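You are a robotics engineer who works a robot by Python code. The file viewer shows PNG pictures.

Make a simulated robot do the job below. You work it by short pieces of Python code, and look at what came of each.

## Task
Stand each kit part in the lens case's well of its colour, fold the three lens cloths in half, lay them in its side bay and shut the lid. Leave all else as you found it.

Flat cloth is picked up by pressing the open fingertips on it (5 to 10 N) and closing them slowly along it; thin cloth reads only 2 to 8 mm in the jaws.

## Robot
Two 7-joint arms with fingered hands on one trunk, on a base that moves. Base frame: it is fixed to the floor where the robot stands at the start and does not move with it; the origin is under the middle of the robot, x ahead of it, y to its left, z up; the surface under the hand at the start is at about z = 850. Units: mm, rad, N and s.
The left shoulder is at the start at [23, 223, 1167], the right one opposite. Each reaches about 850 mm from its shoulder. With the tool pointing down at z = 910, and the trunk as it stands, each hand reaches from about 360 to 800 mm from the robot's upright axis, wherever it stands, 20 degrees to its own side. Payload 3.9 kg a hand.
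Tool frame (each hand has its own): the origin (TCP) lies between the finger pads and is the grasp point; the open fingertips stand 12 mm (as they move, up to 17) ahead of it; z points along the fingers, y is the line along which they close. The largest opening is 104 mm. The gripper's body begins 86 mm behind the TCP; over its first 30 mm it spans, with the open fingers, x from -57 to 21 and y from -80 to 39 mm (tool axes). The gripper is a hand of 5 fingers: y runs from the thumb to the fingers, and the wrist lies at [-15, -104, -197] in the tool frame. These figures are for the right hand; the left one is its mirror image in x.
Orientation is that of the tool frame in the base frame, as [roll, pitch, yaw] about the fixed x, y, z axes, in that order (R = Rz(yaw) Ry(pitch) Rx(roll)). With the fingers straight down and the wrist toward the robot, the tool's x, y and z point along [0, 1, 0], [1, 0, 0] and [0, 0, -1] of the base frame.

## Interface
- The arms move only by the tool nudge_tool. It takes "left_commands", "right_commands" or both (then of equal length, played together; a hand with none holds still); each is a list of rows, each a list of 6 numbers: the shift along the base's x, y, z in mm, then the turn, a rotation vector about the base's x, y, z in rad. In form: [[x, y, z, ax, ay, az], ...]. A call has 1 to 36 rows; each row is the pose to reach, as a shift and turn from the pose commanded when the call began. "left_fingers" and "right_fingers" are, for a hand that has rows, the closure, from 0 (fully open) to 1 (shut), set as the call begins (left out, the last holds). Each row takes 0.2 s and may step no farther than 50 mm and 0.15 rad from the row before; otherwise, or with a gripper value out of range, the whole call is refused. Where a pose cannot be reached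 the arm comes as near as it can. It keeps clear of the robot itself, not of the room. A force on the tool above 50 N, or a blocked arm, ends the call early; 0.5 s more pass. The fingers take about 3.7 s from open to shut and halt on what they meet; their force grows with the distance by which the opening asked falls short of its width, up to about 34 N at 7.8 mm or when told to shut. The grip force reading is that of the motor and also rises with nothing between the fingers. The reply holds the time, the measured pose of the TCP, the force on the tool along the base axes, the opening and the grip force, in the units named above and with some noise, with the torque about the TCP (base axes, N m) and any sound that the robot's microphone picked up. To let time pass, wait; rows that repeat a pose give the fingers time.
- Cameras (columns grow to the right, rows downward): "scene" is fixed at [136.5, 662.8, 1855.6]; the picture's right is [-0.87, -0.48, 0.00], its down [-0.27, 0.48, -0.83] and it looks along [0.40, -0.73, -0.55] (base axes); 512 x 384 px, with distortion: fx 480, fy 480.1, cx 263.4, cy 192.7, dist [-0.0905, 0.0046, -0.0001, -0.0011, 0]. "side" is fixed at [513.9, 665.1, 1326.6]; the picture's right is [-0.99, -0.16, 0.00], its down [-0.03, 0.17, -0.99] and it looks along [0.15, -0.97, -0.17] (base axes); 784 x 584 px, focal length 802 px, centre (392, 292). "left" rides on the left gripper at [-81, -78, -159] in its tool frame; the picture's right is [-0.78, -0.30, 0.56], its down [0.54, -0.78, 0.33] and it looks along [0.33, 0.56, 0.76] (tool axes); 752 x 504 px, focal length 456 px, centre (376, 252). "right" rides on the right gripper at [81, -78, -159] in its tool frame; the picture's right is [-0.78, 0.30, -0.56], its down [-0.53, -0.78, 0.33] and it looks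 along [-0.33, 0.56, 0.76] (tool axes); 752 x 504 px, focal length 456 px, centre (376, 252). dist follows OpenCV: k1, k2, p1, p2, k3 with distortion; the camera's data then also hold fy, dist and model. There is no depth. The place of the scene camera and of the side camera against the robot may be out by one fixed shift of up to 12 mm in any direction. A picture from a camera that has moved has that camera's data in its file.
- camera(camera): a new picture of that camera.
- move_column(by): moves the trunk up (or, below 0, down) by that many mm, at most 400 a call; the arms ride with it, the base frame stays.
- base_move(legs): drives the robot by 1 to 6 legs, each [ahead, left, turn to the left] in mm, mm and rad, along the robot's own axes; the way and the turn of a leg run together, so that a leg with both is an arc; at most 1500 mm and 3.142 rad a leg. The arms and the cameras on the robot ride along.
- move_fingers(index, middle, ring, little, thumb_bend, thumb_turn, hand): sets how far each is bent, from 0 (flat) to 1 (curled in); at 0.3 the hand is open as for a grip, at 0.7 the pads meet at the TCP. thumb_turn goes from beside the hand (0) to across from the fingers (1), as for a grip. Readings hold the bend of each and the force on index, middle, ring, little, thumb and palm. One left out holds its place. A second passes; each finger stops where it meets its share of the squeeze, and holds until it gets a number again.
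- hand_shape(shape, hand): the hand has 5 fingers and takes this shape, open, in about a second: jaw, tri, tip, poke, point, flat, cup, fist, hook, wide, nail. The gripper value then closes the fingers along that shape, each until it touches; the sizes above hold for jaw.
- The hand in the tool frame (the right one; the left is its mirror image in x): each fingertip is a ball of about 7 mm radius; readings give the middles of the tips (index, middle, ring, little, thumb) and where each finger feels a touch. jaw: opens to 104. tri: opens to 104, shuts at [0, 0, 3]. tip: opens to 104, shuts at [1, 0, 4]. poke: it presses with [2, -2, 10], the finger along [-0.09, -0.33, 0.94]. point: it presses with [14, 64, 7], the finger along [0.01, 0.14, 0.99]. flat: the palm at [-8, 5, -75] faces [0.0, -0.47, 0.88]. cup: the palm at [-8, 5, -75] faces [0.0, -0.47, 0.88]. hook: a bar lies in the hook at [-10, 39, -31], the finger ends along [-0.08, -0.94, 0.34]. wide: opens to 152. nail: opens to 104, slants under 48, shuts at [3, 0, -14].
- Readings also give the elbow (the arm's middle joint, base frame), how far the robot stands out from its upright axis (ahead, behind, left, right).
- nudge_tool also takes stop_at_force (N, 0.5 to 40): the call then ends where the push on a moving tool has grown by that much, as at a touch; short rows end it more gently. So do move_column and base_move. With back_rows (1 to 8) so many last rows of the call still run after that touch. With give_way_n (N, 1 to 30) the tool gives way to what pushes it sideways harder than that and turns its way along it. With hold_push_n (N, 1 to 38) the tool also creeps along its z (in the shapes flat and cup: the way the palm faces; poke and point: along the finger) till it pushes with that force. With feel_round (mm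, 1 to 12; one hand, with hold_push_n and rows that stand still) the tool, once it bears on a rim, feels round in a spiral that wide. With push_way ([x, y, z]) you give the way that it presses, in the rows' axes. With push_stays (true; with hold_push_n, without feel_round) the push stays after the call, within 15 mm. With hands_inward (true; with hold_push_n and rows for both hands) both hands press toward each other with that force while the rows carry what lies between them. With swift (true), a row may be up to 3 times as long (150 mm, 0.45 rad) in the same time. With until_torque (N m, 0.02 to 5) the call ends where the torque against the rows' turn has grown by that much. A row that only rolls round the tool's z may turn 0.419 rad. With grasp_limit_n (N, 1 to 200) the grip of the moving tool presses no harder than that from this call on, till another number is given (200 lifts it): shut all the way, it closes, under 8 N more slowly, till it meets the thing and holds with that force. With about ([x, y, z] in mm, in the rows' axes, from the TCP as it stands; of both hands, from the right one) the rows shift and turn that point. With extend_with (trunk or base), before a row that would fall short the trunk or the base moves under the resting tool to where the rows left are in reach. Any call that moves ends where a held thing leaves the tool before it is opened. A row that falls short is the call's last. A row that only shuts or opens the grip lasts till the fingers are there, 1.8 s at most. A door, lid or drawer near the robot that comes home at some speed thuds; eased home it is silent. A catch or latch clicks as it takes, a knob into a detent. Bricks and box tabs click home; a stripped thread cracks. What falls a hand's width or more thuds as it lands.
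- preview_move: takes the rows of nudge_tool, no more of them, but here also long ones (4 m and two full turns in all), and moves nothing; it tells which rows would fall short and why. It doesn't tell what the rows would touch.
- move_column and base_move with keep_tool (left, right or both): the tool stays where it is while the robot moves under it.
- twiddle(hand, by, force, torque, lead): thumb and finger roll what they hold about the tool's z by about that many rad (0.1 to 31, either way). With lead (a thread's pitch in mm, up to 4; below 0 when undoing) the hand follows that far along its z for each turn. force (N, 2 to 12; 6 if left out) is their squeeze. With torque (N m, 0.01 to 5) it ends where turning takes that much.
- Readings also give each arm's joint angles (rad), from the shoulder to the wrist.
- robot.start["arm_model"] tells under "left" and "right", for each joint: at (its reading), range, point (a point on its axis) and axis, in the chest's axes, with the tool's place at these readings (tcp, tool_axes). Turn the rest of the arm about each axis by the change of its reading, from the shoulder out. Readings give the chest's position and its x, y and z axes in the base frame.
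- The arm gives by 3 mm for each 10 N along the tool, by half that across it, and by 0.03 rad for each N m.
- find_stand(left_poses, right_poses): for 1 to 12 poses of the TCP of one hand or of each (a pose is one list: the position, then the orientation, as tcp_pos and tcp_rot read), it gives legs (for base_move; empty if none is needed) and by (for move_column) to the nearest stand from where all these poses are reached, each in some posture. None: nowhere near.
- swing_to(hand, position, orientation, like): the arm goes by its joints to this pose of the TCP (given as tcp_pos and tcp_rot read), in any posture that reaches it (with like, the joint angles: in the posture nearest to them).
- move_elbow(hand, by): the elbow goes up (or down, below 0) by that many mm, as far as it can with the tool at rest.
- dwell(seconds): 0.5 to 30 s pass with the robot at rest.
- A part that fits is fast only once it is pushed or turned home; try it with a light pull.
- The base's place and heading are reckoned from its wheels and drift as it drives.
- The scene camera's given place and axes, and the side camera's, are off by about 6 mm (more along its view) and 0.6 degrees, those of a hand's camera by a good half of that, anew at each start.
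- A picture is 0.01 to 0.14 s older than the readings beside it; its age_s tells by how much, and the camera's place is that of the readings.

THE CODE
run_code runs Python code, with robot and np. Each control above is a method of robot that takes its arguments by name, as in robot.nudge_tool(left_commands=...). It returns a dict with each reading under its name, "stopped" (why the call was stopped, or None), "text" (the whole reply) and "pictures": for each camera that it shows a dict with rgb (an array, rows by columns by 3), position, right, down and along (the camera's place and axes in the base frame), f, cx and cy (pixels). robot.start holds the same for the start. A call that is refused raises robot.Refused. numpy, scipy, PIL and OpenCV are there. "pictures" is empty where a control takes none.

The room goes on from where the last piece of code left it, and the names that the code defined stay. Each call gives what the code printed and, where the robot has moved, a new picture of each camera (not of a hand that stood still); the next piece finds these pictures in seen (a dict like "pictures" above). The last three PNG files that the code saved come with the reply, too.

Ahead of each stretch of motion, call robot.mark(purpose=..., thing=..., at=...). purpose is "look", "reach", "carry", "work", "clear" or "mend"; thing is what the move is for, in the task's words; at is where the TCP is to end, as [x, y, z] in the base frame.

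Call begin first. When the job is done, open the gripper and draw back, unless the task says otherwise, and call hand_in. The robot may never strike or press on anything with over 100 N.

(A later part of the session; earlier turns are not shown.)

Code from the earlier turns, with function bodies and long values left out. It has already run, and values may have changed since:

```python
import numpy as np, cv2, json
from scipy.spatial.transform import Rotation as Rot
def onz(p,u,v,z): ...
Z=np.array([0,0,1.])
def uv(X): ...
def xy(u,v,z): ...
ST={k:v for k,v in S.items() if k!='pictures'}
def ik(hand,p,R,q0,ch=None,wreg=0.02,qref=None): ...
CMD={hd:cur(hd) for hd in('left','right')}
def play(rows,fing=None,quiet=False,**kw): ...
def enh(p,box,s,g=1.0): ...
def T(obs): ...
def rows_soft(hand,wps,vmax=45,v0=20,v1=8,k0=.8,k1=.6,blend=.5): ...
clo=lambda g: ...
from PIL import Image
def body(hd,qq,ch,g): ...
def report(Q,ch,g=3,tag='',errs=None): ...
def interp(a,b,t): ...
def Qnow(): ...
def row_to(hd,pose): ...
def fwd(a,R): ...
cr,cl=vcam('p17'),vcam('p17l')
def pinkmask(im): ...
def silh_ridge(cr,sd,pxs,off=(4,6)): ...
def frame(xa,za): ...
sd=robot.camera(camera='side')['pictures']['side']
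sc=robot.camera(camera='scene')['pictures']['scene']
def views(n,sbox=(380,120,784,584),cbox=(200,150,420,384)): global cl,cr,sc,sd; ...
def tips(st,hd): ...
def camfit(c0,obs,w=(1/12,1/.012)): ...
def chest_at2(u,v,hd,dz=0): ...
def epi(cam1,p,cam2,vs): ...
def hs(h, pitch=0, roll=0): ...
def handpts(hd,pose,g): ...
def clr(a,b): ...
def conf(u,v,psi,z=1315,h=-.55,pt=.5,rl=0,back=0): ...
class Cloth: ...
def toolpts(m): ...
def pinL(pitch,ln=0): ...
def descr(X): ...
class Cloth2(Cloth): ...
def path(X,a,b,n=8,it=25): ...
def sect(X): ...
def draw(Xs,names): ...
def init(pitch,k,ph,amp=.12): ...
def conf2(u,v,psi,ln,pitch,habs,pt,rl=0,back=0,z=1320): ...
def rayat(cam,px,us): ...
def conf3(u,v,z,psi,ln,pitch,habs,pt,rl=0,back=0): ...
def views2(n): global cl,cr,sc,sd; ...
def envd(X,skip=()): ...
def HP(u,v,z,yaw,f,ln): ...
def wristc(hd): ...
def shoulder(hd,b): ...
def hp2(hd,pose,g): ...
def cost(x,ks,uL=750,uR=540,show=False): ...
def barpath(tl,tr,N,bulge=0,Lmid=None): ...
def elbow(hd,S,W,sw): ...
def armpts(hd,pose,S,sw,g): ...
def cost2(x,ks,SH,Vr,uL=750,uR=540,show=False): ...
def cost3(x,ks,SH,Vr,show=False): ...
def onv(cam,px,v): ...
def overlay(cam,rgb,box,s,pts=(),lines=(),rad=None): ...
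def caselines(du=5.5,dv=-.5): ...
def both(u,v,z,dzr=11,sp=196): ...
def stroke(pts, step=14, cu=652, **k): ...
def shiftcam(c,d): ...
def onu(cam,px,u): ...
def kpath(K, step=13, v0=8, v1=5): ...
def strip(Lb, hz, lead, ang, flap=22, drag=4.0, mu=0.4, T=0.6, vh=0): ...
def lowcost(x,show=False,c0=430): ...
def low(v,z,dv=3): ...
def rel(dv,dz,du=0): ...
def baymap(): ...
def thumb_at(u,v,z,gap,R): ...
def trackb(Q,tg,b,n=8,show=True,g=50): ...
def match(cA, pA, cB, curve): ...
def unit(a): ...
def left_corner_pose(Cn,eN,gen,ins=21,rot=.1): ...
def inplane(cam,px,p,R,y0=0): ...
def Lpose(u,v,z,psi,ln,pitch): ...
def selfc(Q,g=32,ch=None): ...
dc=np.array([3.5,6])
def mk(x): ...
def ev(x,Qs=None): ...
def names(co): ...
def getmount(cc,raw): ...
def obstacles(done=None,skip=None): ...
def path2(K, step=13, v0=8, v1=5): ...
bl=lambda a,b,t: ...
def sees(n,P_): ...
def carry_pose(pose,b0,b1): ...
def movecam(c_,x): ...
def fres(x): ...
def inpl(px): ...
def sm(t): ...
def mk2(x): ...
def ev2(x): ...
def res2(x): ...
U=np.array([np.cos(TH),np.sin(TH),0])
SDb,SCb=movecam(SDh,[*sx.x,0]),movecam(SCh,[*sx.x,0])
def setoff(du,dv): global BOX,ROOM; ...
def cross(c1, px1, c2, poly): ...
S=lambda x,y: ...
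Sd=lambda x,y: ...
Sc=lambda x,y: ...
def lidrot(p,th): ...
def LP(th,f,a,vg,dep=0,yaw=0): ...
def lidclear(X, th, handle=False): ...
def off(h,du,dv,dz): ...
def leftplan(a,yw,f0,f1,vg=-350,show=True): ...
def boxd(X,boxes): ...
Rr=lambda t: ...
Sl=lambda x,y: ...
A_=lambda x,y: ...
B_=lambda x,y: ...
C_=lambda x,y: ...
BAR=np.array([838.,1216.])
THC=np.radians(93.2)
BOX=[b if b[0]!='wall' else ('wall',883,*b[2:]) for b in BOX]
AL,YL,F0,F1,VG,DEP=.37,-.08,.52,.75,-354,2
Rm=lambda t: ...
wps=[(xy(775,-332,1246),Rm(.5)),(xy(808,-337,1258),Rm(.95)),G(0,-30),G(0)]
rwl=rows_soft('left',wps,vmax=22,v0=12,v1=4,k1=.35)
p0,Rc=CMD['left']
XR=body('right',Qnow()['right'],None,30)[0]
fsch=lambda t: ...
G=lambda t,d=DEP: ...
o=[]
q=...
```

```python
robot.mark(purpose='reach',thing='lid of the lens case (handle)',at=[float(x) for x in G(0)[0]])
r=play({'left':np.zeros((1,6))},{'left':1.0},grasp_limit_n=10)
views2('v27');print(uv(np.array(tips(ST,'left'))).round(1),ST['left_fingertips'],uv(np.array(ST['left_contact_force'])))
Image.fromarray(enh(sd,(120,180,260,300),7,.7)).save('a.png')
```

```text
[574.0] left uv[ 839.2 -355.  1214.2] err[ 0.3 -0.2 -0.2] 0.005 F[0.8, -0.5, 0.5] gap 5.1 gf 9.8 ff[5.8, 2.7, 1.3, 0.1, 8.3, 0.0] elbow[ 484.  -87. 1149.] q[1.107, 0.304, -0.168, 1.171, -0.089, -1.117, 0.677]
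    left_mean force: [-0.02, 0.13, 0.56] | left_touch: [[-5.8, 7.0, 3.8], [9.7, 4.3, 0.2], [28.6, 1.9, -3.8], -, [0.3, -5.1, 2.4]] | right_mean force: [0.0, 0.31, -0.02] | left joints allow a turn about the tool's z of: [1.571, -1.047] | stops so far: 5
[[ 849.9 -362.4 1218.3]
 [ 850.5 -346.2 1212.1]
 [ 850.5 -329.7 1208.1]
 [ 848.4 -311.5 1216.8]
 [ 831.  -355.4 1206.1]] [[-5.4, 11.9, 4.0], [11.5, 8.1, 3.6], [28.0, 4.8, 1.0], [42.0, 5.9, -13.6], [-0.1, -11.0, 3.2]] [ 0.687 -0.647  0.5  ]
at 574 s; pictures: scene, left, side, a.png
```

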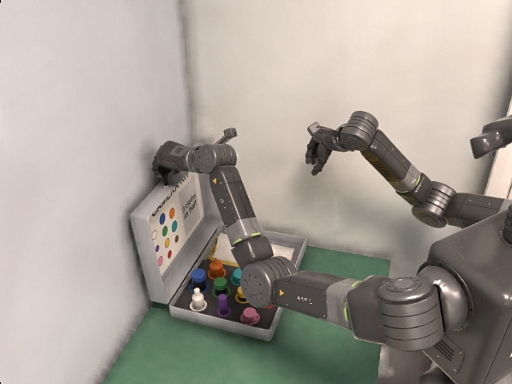

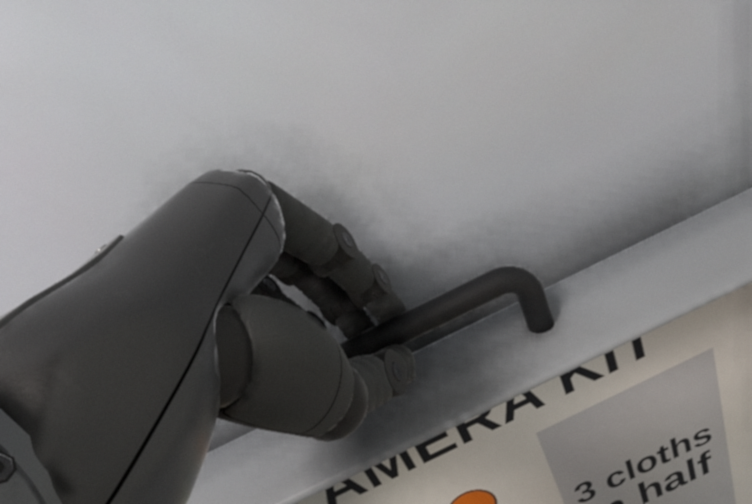

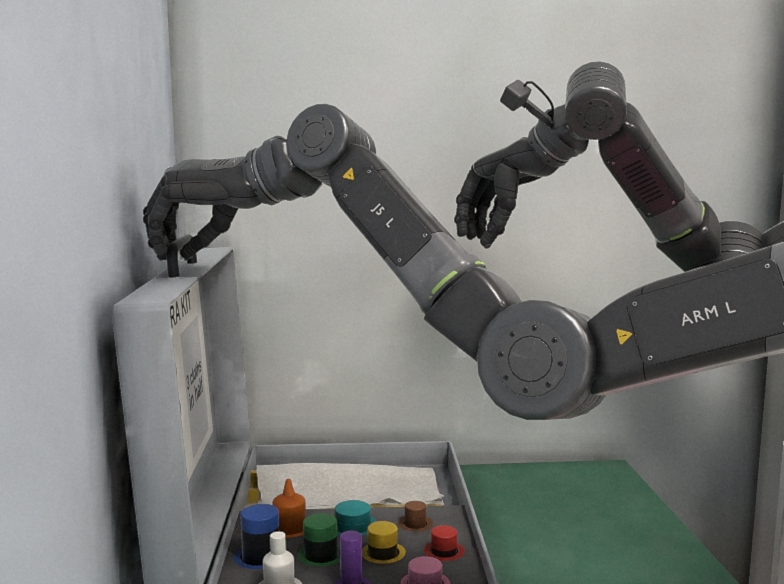

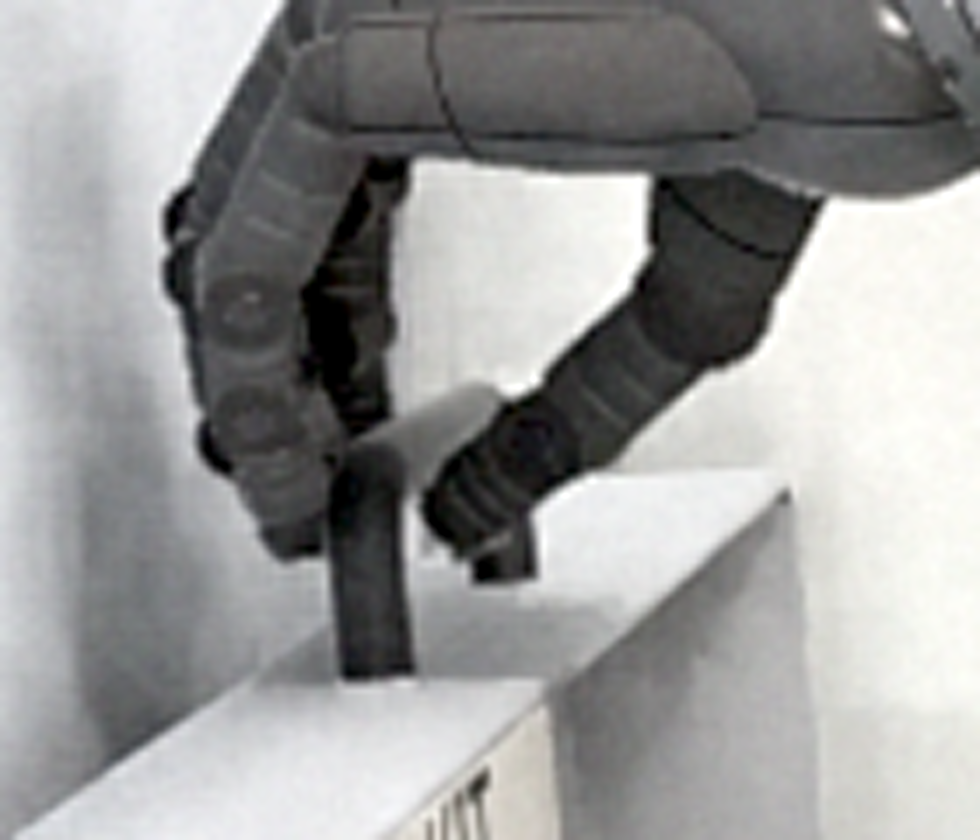

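```python
BAR=np.array([839.5,1214.])
dsch=lambda t:float(np.interp(t,[0,.2,1],[-.5,3.5,3.5]))
G=lambda t:LP(t*THC,fsch(t),AL,VG,dsch(t),YL)
print(uv(G(0)[0]),uv(CMD['left'][0]),uv(G(1)[0]))
rows=np.array([row_to('left',G(t)) for t in (.015,.03,.045,.06,.075)])
robot.mark(purpose='work',thing='lid of the lens case (shut it)',at=[float(x) for x in G(1)[0]])
r=play({'left':rows},stop_at_force=9)
views2('v28');print(ST['left_fingertips'],uv(np.array(ST['left_contact_force'])))
```

```text
[ 839.281 -353.82  1214.412] [ 838.876 -354.721 1214.353] [ 477.604 -355.262  922.805]
[575.9] left uv[ 801.5 -354.3 1216.7] err[0.3 0.1 0.3] 0.004 F[0.7, -0.8, 2.0] gap 5.1 gf 10.4 ff[6.5, 2.5, 1.0, 0.0, 8.0, 0.0] elbow[ 472.  -80. 1117.] q[0.995, 0.297, -0.183, 1.389, -0.152, -1.176, 0.712]
    left_touch: [[-6.6, 7.1, 4.0], [9.5, 5.1, 0.4], [28.6, 2.0, -3.6], -, [-0.7, -4.6, 1.9]] | left joints allow a turn about the tool's z of: [2.094, -1.571] | stops so far: 5
[[-5.4, 11.9, 4.0], [11.5, 8.1, 3.6], [28.0, 4.8, 1.0], [42.0, 5.9, -13.6], [-0.1, -11.0, 3.2]] [ 0.53  -0.921  2.   ]
at 576 s; pictures: scene, left, side
```

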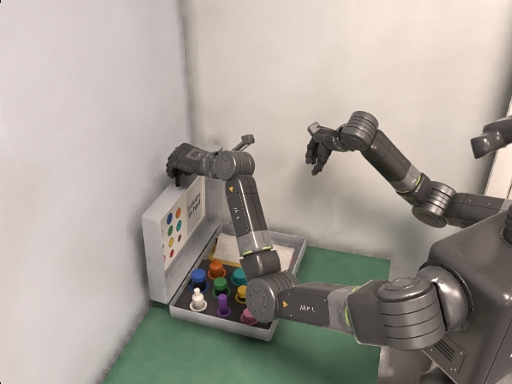

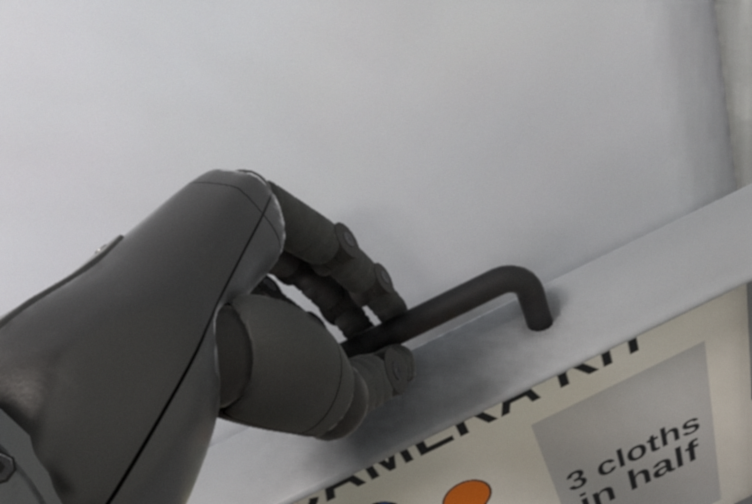

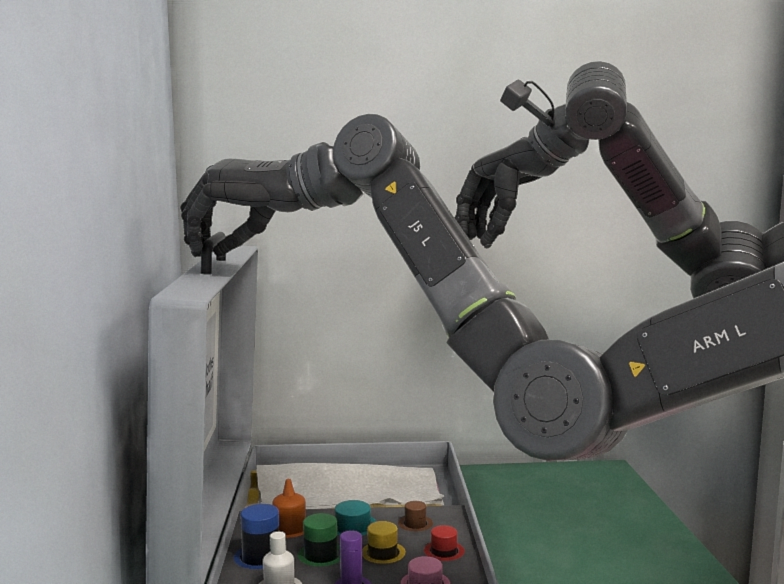

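```python
def ease(t0,t1,n):
    w=np.minimum(1,np.minimum((np.arange(n)+1)/3,(n-np.arange(n))/3.5));return t0+(t1-t0)*np.cumsum(w)/w.sum()
rows=np.array([row_to('left',G(t)) for t in ease(.075,.72,19)])
robot.mark(purpose='work',thing='lid of the lens case (shut it)',at=[float(x) for x in G(1)[0]])
r=play({'left':rows})
views2('v29');print(ST['left_fingertips'],uv(np.array(ST['left_contact_force'])),ST['chest position'],ST['right_elbow'])
```

```text
[580.2] left uv[ 522.7 -354.4 1058.2] err[ 0.1  0.9 -2. ] 0.006 F[3.0, 2.7, -0.4] gap 4.5 gf 10.0 ff[5.0, 0.9, 1.6, 1.8, 9.7, 0.0] elbow[343.   6. 974.] q[0.342, 0.239, -0.721, 2.049, -0.89, -1.424, 1.201]
    left_touch: [[-6.1, 4.8, 2.5], [8.5, 2.3, -0.8], [31.5, 3.3, -1.9], [39.8, 3.2, -9.9], [1.5, -6.2, -1.2]] | left joints allow a turn about the tool's z of: [5.76, -0.698] | stops so far: 5
[[-5.4, 10.2, 3.2], [10.6, 5.7, 3.3], [27.5, 5.0, -0.3], [42.4, 6.0, -12.4], [0.6, -11.0, 3.4]] [ 3.469  2.063 -0.4  ] [46.7, -82.4, 1271.0] [239.0, -423.0, 1164.0]
at 580 s; pictures: scene, left, side
```

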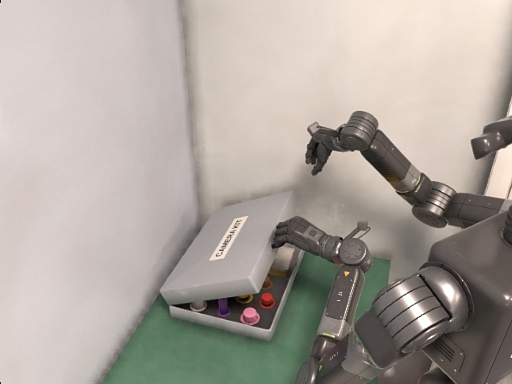

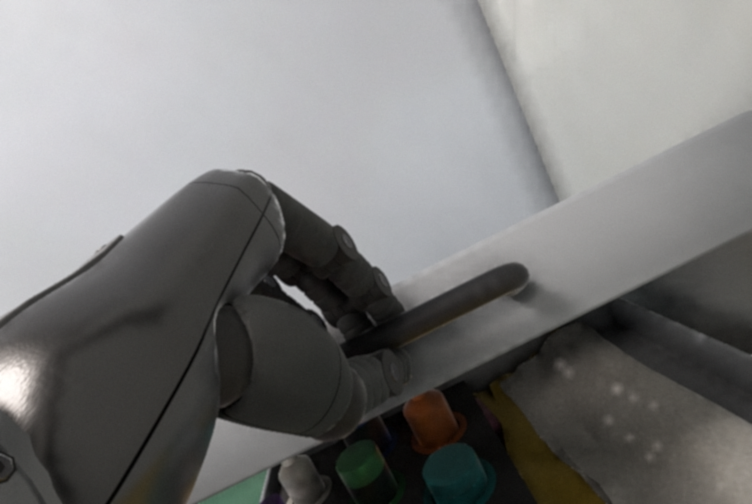

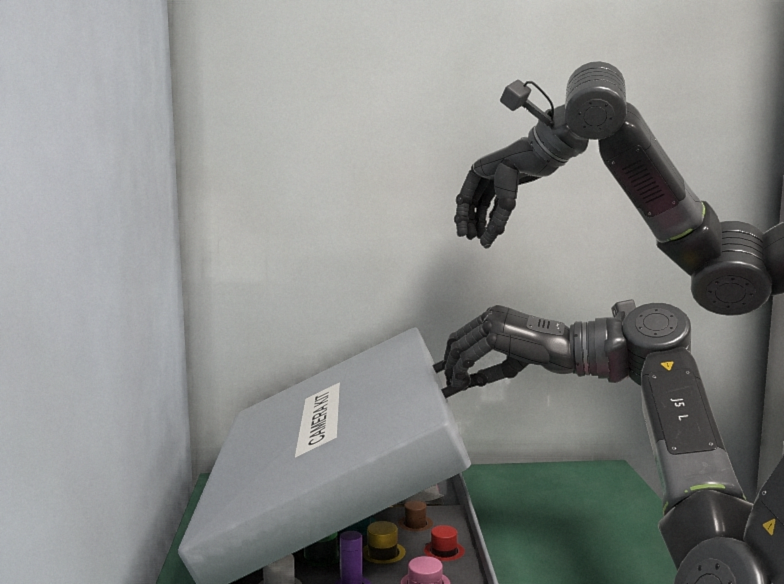

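```python
rows=np.array([row_to('left',G(t)) for t in ease(.72,.96,9)])
robot.mark(purpose='work',thing='lid of the lens case (shut it)',at=[float(x) for x in G(1)[0]])
r=play({'left':rows});F_=np.array(ST['left_contact_force']);print(uv(F_))
if not r['stopped'] and np.linalg.norm(F_)<9 and ST['left_elbow'][2]>940:
    rows=np.array([row_to('left',G(t)) for t in (.97,.98,.988,.994,1.0,1.005,1.01,1.015)])
    r=play({'left':rows},stop_at_force=5)
views2('v30');print(ST['left_fingertips'],uv(np.array(ST['left_contact_force'])),ST['chest position']);print([l for l in r['text'].split('\n') if 'sound' in l or 'click' in l or 'thud' in l or 'stopped' in l])
Image.fromarray(enh(sc,(150,215,320,345),7,.9)).save('a.png')
```

```text
[582.4] left uv[ 480.6 -353.5  942.8] err[ 0.1  1.8 -0.7] 0.019 F[2.4, 4.3, 0.0] gap 4.2 gf 9.8 ff[2.6, 1.5, 3.5, 6.6, 9.4, 0.0] elbow[300.  36. 956.] q[0.178, 0.22, -0.827, 1.848, -1.086, -1.347, 1.499]
    left_touch: [[-5.6, 5.1, 2.9], [10.5, 2.3, 0.1], [32.0, 6.8, -2.8], [40.9, 10.5, -5.5], [-0.6, -6.9, 1.0]] | left joints allow a turn about the tool's z of: [5.934, -0.698] | stops so far: 5
[3.193 3.749 0.   ]
[583.9] left uv[ 479.3 -353.8  933.7] err[ 1.9  1.8 18.7] 0.022 F[3.0, 2.6, 0.7] gap 4.5 gf 9.8 ff[4.3, 1.3, 4.3, 1.8, 7.1, 0.1] elbow[297.  37. 955.] q[0.169, 0.215, -0.827, 1.824, -1.101, -1.335, 1.525]
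    left_touch: [[-6.6, 6.2, 2.1], [9.6, 3.8, -0.9], [30.9, 8.5, -3.9], [40.2, 12.8, -7.7], [-1.4, -5.4, 0.4]] | left joints allow a turn about the tool's z of: [5.934, -0.698] | stops so far: 5 | stopped in row 5 (left hand): the force on the tool changed by as much as was asked; the commanded pose now lies on the row's line, as far along as the tool got
[[-6.0, 11.4, 4.2], [10.2, 6.4, 3.1], [27.3, 5.9, -0.5], [41.2, 14.0, -12.6], [-1.0, -9.9, 2.5]] [3.45  1.965 0.7  ] [46.0, -82.1, 1270.9]
["stopped in row 5 (left hand): the force on the tool changed by as much as was asked; the commanded pose now lies on the row's line, as far along as the tool got"]
at 584 s; pictures: scene, left, side, a.png
```

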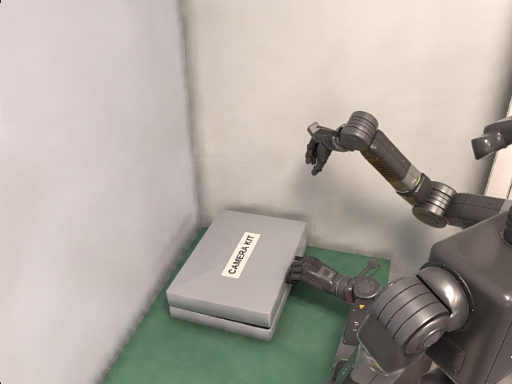

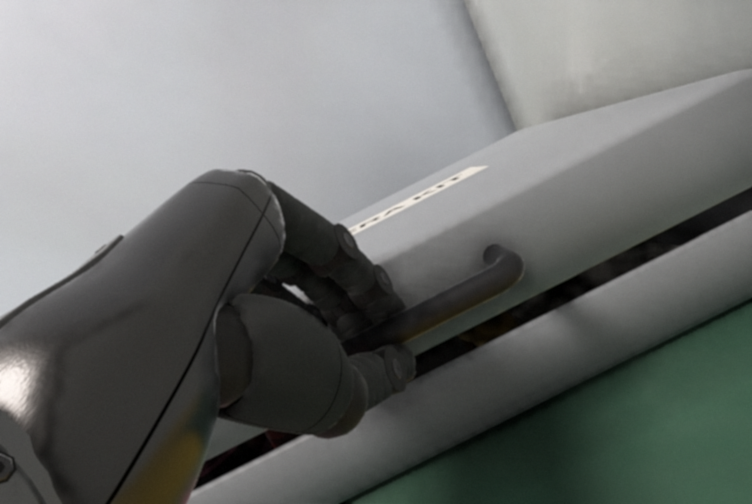

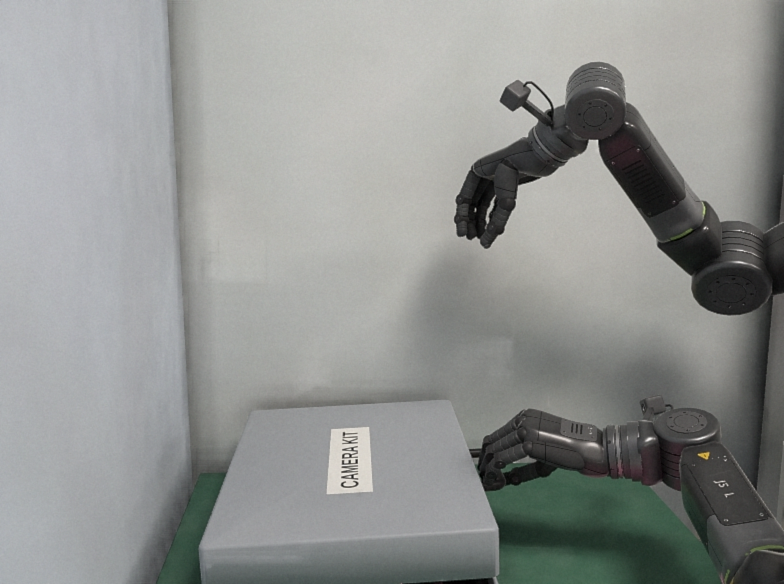

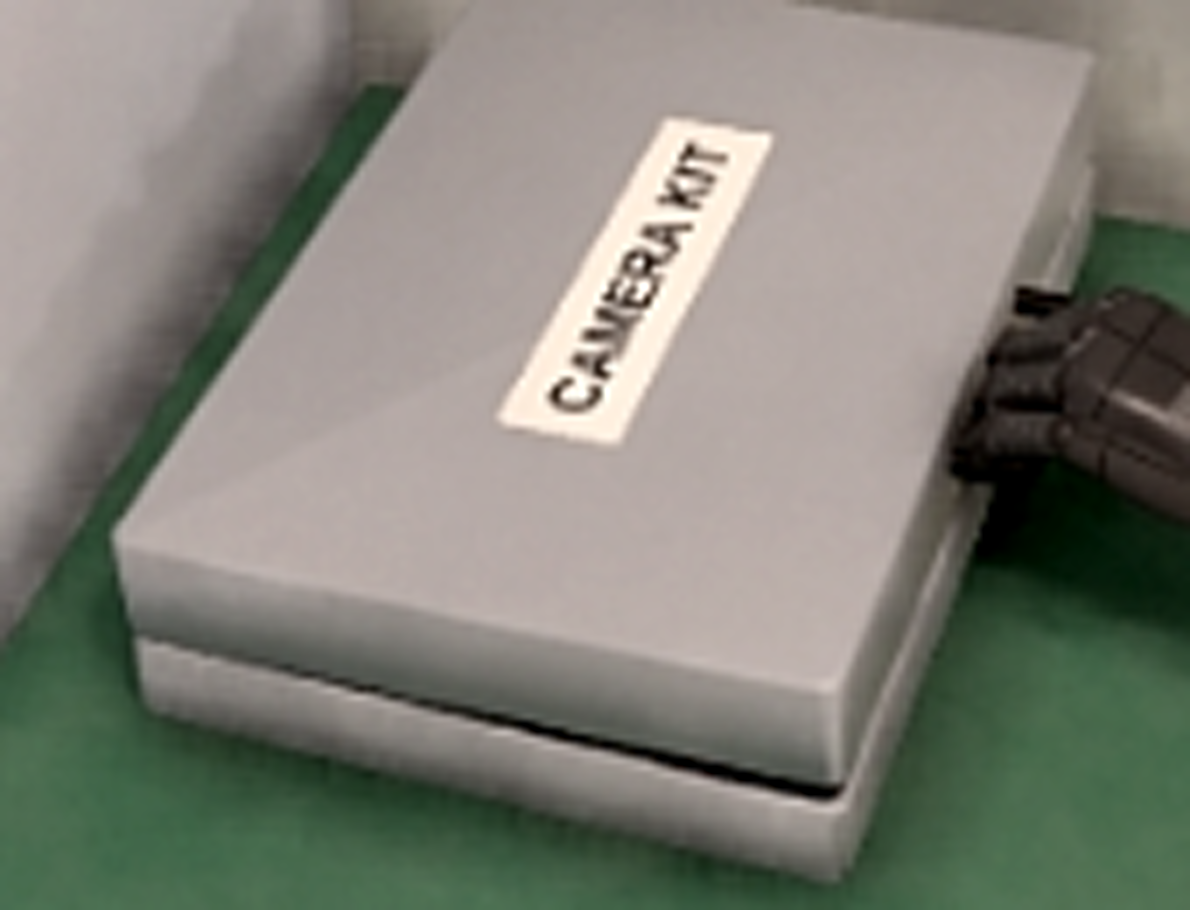

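```python
print(uv(CMD['left'][0]))
rows=np.array([np.r_[(-1*U-10.5*Z)*k,0,0,0] for k in (.3,.58,.82,1,1)])
robot.mark(purpose='work',thing='lid of the lens case (shut it)',at=[float(x) for x in CMD['left'][0]+rows[-1,:3]])
r=play({'left':rows})
views2('v31');print(ST['left_fingertips'],uv(np.array(ST['left_contact_force'])),ST['left_wrist_torque']);print([l for l in r['text'].split('\n') if 'sound' in l or 'click' in l or 'thud' in l or 'stopped' in l or 'hear' in l])
Image.fromarray(enh(sc,(150,215,320,345),7,.9)).save('a.png')
```

```text
[ 479.26  -353.838  933.7  ]
[585.2] left uv[ 477.7 -354.3  921.4] err[-0.4 -0.6 -1.8] 0.012 F[2.2, 3.5, 0.0] gap 2.7 gf 9.6 ff[4.9, 2.2, 4.3, 2.9, 8.8, 0.0] elbow[293.  39. 954.] q[0.159, 0.209, -0.829, 1.794, -1.11, -1.325, 1.562]
    left_touch: [[-7.0, 6.1, 2.4], [8.9, 2.2, -1.1], [31.2, 10.0, -4.6], [41.7, 15.7, -8.4], [-1.2, -5.0, 0.5]] | left joints allow a turn about the tool's z of: [5.934, -0.698] | heard: click | stops so far: 5
[[-5.9, 10.0, 4.2], [10.5, 5.5, 3.7], [26.8, 6.9, -1.0], [41.3, 16.2, -13.0], [0.1, -9.6, 3.4]] [2.841 3.003 0.   ] [0.15, -0.09, 0.01]
['heard: click']
at 585 s; pictures: scene, left, side, a.png
```

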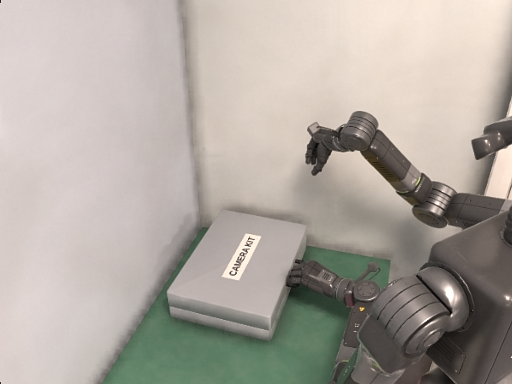

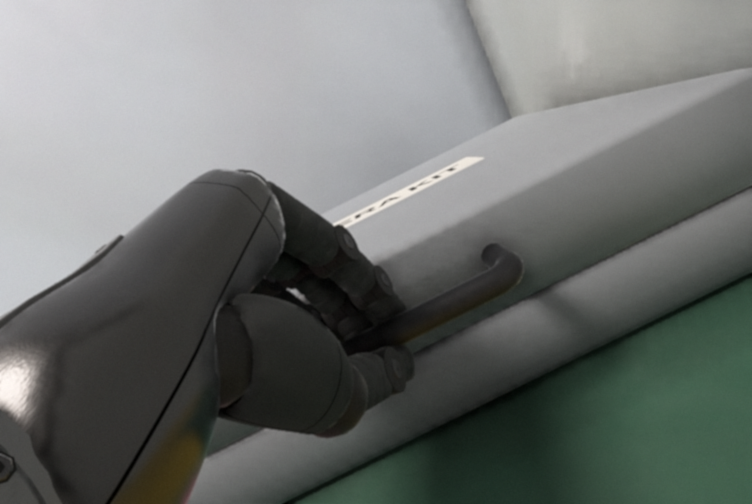

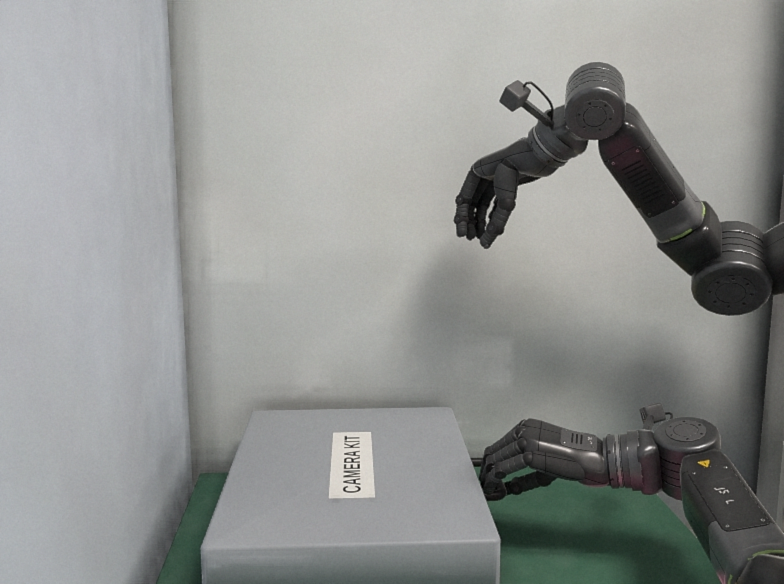

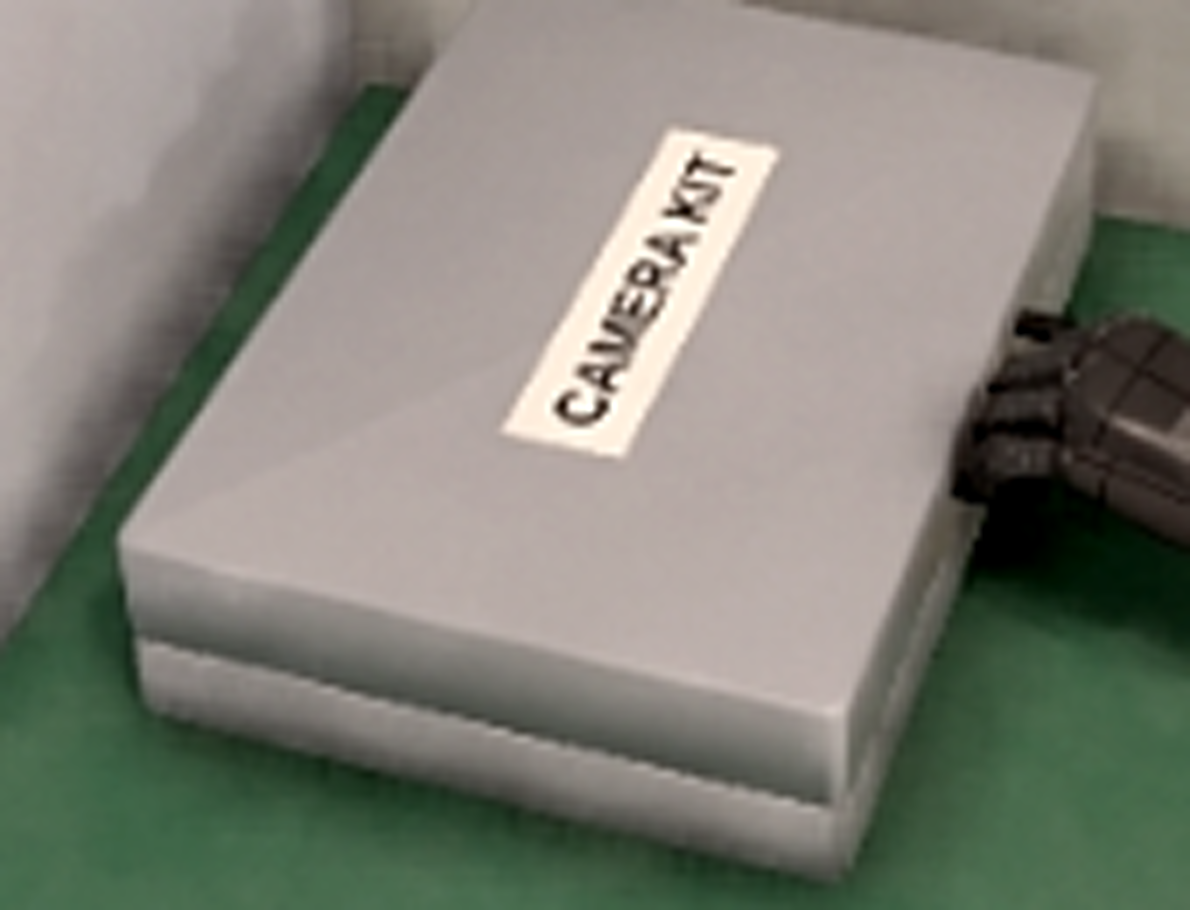

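```python
p0,Rc=CMD['left'];zt=Rc[:,2]
endp=(xy(420,-325,1045),fwd(-.15,Rc))
rwl=rows_soft('left',[(p0-zt*38,Rc),endp],vmax=26,v0=8,v1=8,k0=.7);print(len(rwl))
q=Qnow()['left'];XR=body('right',Qnow()['right'],None,30)[0]
for i,row in enumerate(rwl):
    ps=(p0+row[:3],Rot.from_rotvec(row[3:]).as_matrix()@Rc);q,e1,e2=ik('left',*ps,q);X,nh=body('left',q,None,min(104,21+6*(i+1)))
    print(uv(ps[0]).round(),q.round(2),uv(X[nh+4,:3]).round(),'lid %.0f#%d'%lidclear(X,THC),'right %.0f'%clr(X,XR)[0],'zmin %.0f'%(X[:,2]-X[:,3]).min(),round(e1+100*e2))
pv=robot.preview_move(left_commands=rwl.tolist())['text'];print(pv[:120])
robot.mark(purpose='clear',thing='lid of the lens case (let go)',at=[float(x) for x in endp[0]])
r=play({'left':np.zeros((1,6))},{'left':clo(21)},grasp_limit_n=200);print(ST['left_fingertips'])
```

```text
7
[ 471. -350.  931.] [ 0.15  0.21 -0.84  1.83 -1.12 -1.34  1.53] [294.  41. 953.] lid 5#8 right 117 zmin 878 0
[ 459. -343.  948.] [ 0.13  0.21 -0.85  1.91 -1.12 -1.38  1.47] [289.  44. 951.] lid 17#8 right 102 zmin 876 0
[ 448. -338.  970.] [ 0.13  0.19 -0.84  2.   -1.09 -1.43  1.38] [284.  42. 950.] lid 38#8 right 82 zmin 875 0
[ 439. -333.  994.] [ 0.13  0.17 -0.84  2.09 -1.06 -1.48  1.29] [280.  35. 950.] lid 61#8 right 65 zmin 875 0
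[ 430. -330. 1017.] [ 0.15  0.13 -0.83  2.16 -1.02 -1.54  1.19] [276.  23. 950.] lid 85#8 right 53 zmin 875 0
[ 424. -327. 1035.] [ 0.17  0.1  -0.83  2.22 -1.01 -1.59  1.12] [273.  11. 950.] lid 103#8 right 47 zmin 875 0
[ 420. -325. 1045.] [ 0.18  0.08 -0.82  2.24 -1.   -1.62  1.08] [271.   4. 950.] lid 113#8 right 41 zmin 875 0
every row is in reach
left fingertips at the last pose, as now bent (base frame): [[485.0, -244.0, 1048.0], [483.0, -228
[587.1] left uv[ 474.7 -354.5  922.3] err[-3.4 -1.3 -0.9] 0.013 F[-3.7, -0.1, -0.6] gap 23.1 gf 0.0 ff[0.0, 1.5, 1.6, 0.0, 0.0, 0.0] elbow[293.  39. 954.] q[0.157, 0.208, -0.831, 1.796, -1.112, -1.326, 1.562]
    left_mean force: [0.15, 0.21, -0.97] | left_touch: [-, [13.8, 37.9, -0.6], [30.7, 35.6, -5.5], -, -] | right_mean force: [0.1, 0.38, 0.01] | left joints allow a turn about the tool's z of: [5.934, -0.698] | stops so far: 5
[[-5.6, 17.2, 4.3], [11.2, 18.2, 3.7], [26.8, 17.3, -0.6], [41.9, 20.3, -11.6], [0.1, -18.9, 2.8]]
at 587 s; pictures: scene, left, side
```

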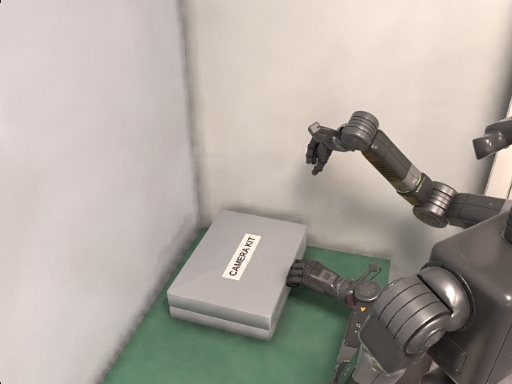

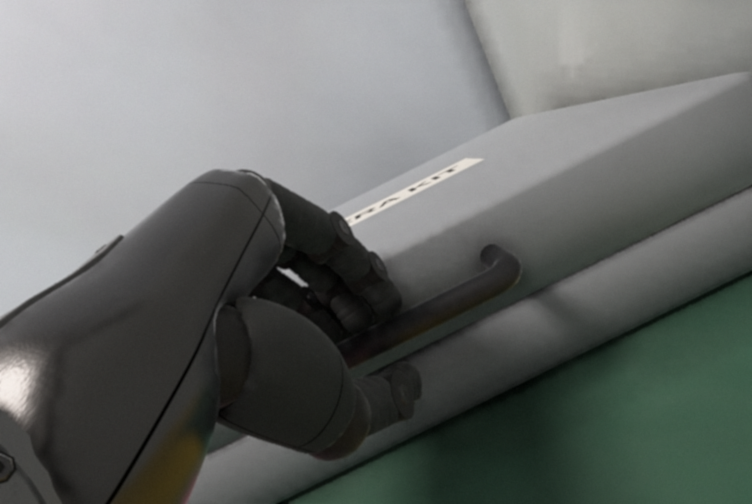

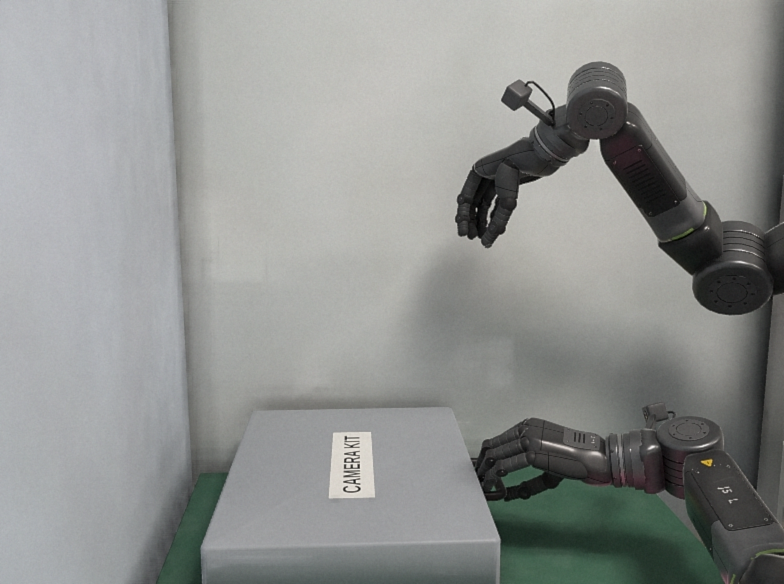

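```python
p0,Rc=CMD['left'];zt=Rc[:,2]
robot.mark(purpose='clear',thing='lid of the lens case (draw back)',at=[float(x) for x in endp[0]])
rows=np.array([np.r_[-zt*s-U*k,0,0,0] for s,k in((7,2),(22,2),(40,2))])
r=play({'left':rows})
if not r['stopped']:
    endp=(xy(405,-315,1040),fwd(-.15,Rc))
    r=play({'left':rows_soft('left',[endp],vmax=22,v0=14,v1=8)},{'left':0.15})
views2('v32');print(r['text'][-500:])
Image.fromarray(enh(sc,(150,195,320,345),6,.9)).save('a.png')
report(Qnow(),None,85,'end')
```

```text
[588.2] left uv[ 449.6 -340.8  950.1] err[-1.3 -1.1 -0.9] 0.016 F[-0.9, -0.1, -0.1] gap 22.8 gf 0.0 ff[0.0, 0.0, 0.0, 0.0, 0.0, 0.0] elbow[282.  48. 951.] q[0.112, 0.206, -0.85, 1.936, -1.129, -1.382, 1.466]
    left joints allow a turn about the tool's z of: [5.934, -0.698] | stops so far: 5
[590.5] left uv[ 404.  -315.8 1038.8] err[-0.8 -1.  -1.2] 0.023 F[-0.7, -0.4, -0.3] gap 87.9 gf 0.0 ff[0.0, 0.0, 0.0, 0.0, 0.0, 0.0] elbow[257.  16. 948.] q[0.122, 0.084, -0.848, 2.278, -1.03, -1.62, 1.107]
    left joints allow a turn about the tool's z of: [6.283, -0.349] | stops so far: 5
2.4, 0.2], [-43.4, 24.3, -12.7], [-1.1, -23.5, 2.6]]
right_joint angles: [1.187, -0.087, -0.686, 1.522, 0.108, -1.847, 1.084]
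right_elbow: [239.0, -422.0, 1164.0]
left joints allow a turn about the tool's z of: [6.283, -0.349]
trunk travel left (down, up): [-385.0, 6.0]
robot x, y, heading: [67.2, -96.7, -0.568]
stands out: [620.0, 300.0, 320.0, 280.0]
chest position: [45.0, -82.9, 1270.9]
chest axes: [[0.8434, -0.5372, -0.0014], [0.5372, 0.8434, -0.0003], [0.0013, -0.0005, 1.0]]
stops so far: 5
end self 50 (36,41)
      l [ 0.12  0.08 -0.85  2.28 -1.03 -1.62  1.11] sw0.16 el [258.  17. 947.] hand 164near#8 arm 21table#4 
      r [ 1.19 -0.09 -0.69  1.52  0.11 -1.85  1.08] sw0.61 el [ 153. -460. 1164.] hand 31rwall#14 arm 40cab#5
at 591 s; pictures: scene, left, side, a.png
```

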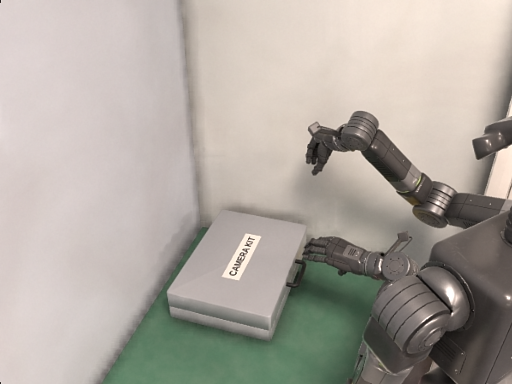

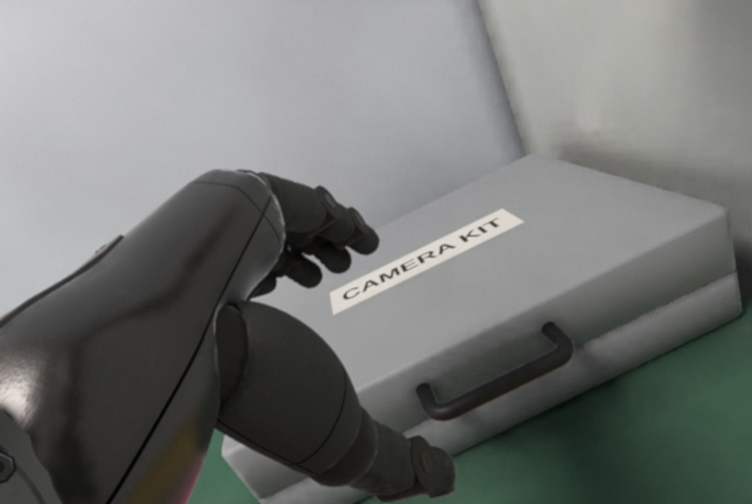

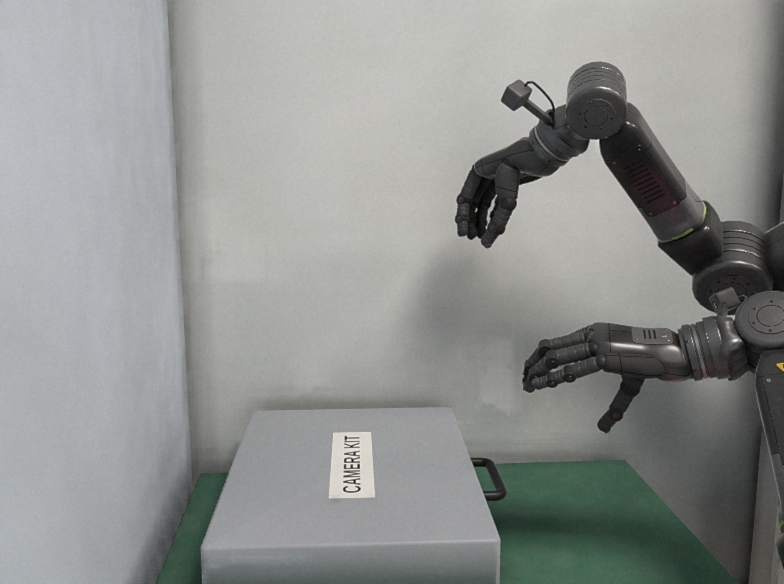

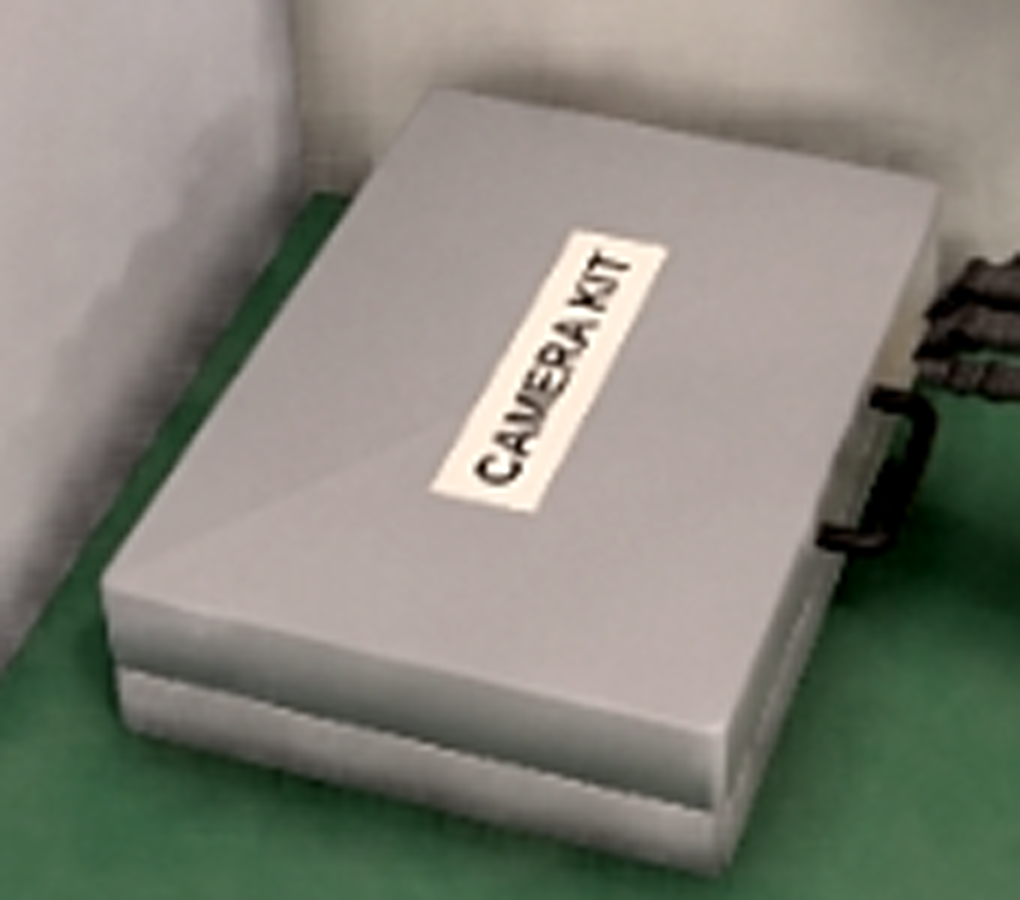

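```python
for k,(p,v) in {'back-right':((253,409.5),-568),'front-right':((452,406.5),-568),'back-left':((202,545),-174),'front-left':((500,539),-174)}.items(): print(k,uv(onv(SDb,p,v)).round(1))
s0=robot.start['pictures']['scene']['rgb'];Image.fromarray(np.hstack([s0,sc['rgb']])).resize((1536,576),Image.BICUBIC).save('a.png')
Image.fromarray(enh(cl,(400,190,752,450),3,.8)).save('b.png')
```

```text
back-right [ 789.  -568.   950.5]
front-right [ 502.8 -568.   948.2]
back-left [ 792.5 -174.   950.5]
front-left [ 507.5 -174.   946.9]
at 591 s; pictures: a.png, b.png
```

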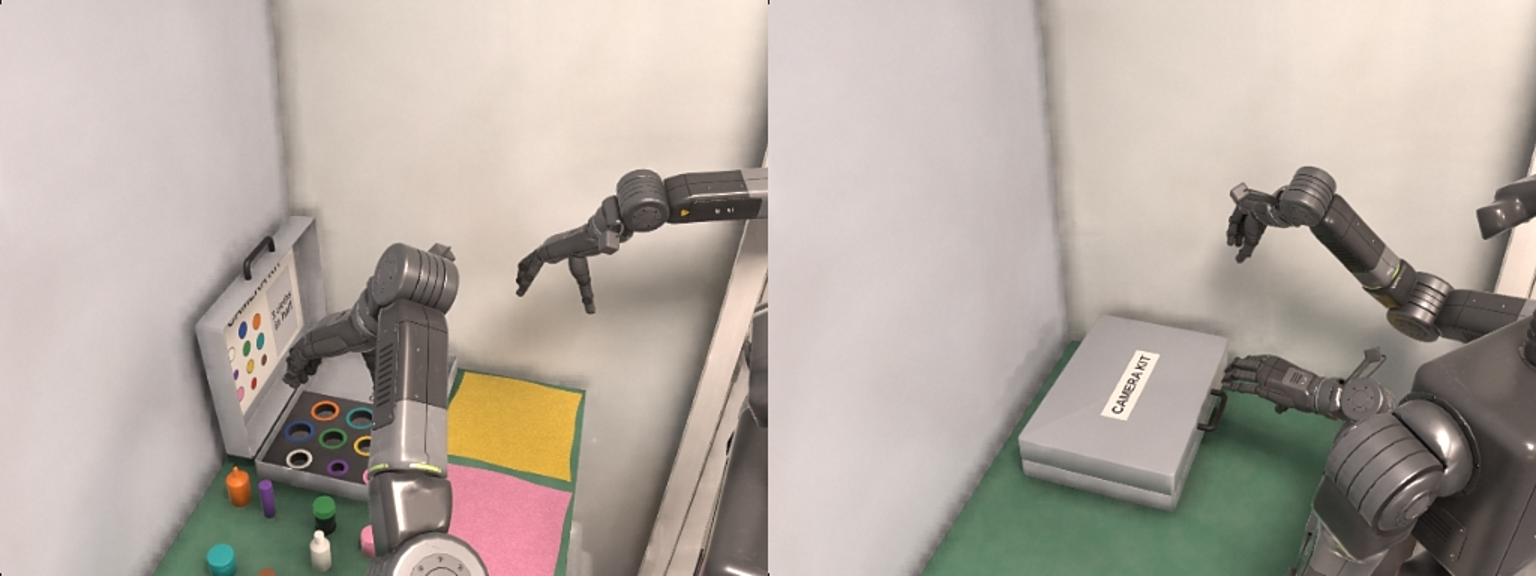

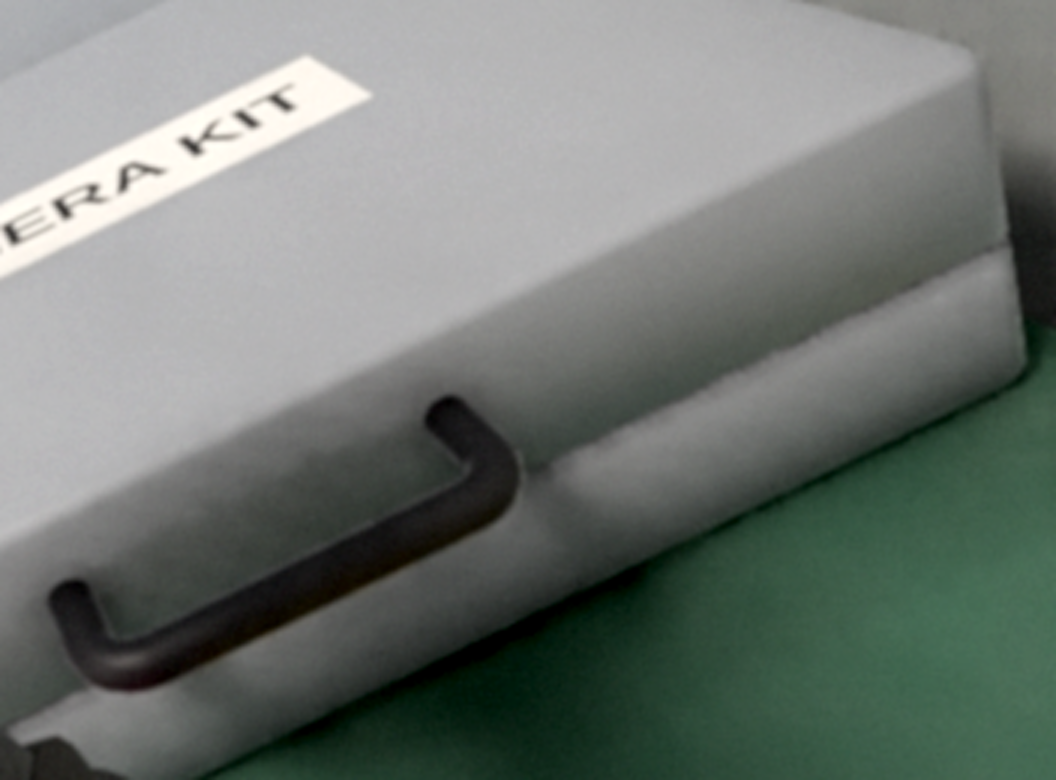

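Request:
hand_in()

```text
Handed in.
```

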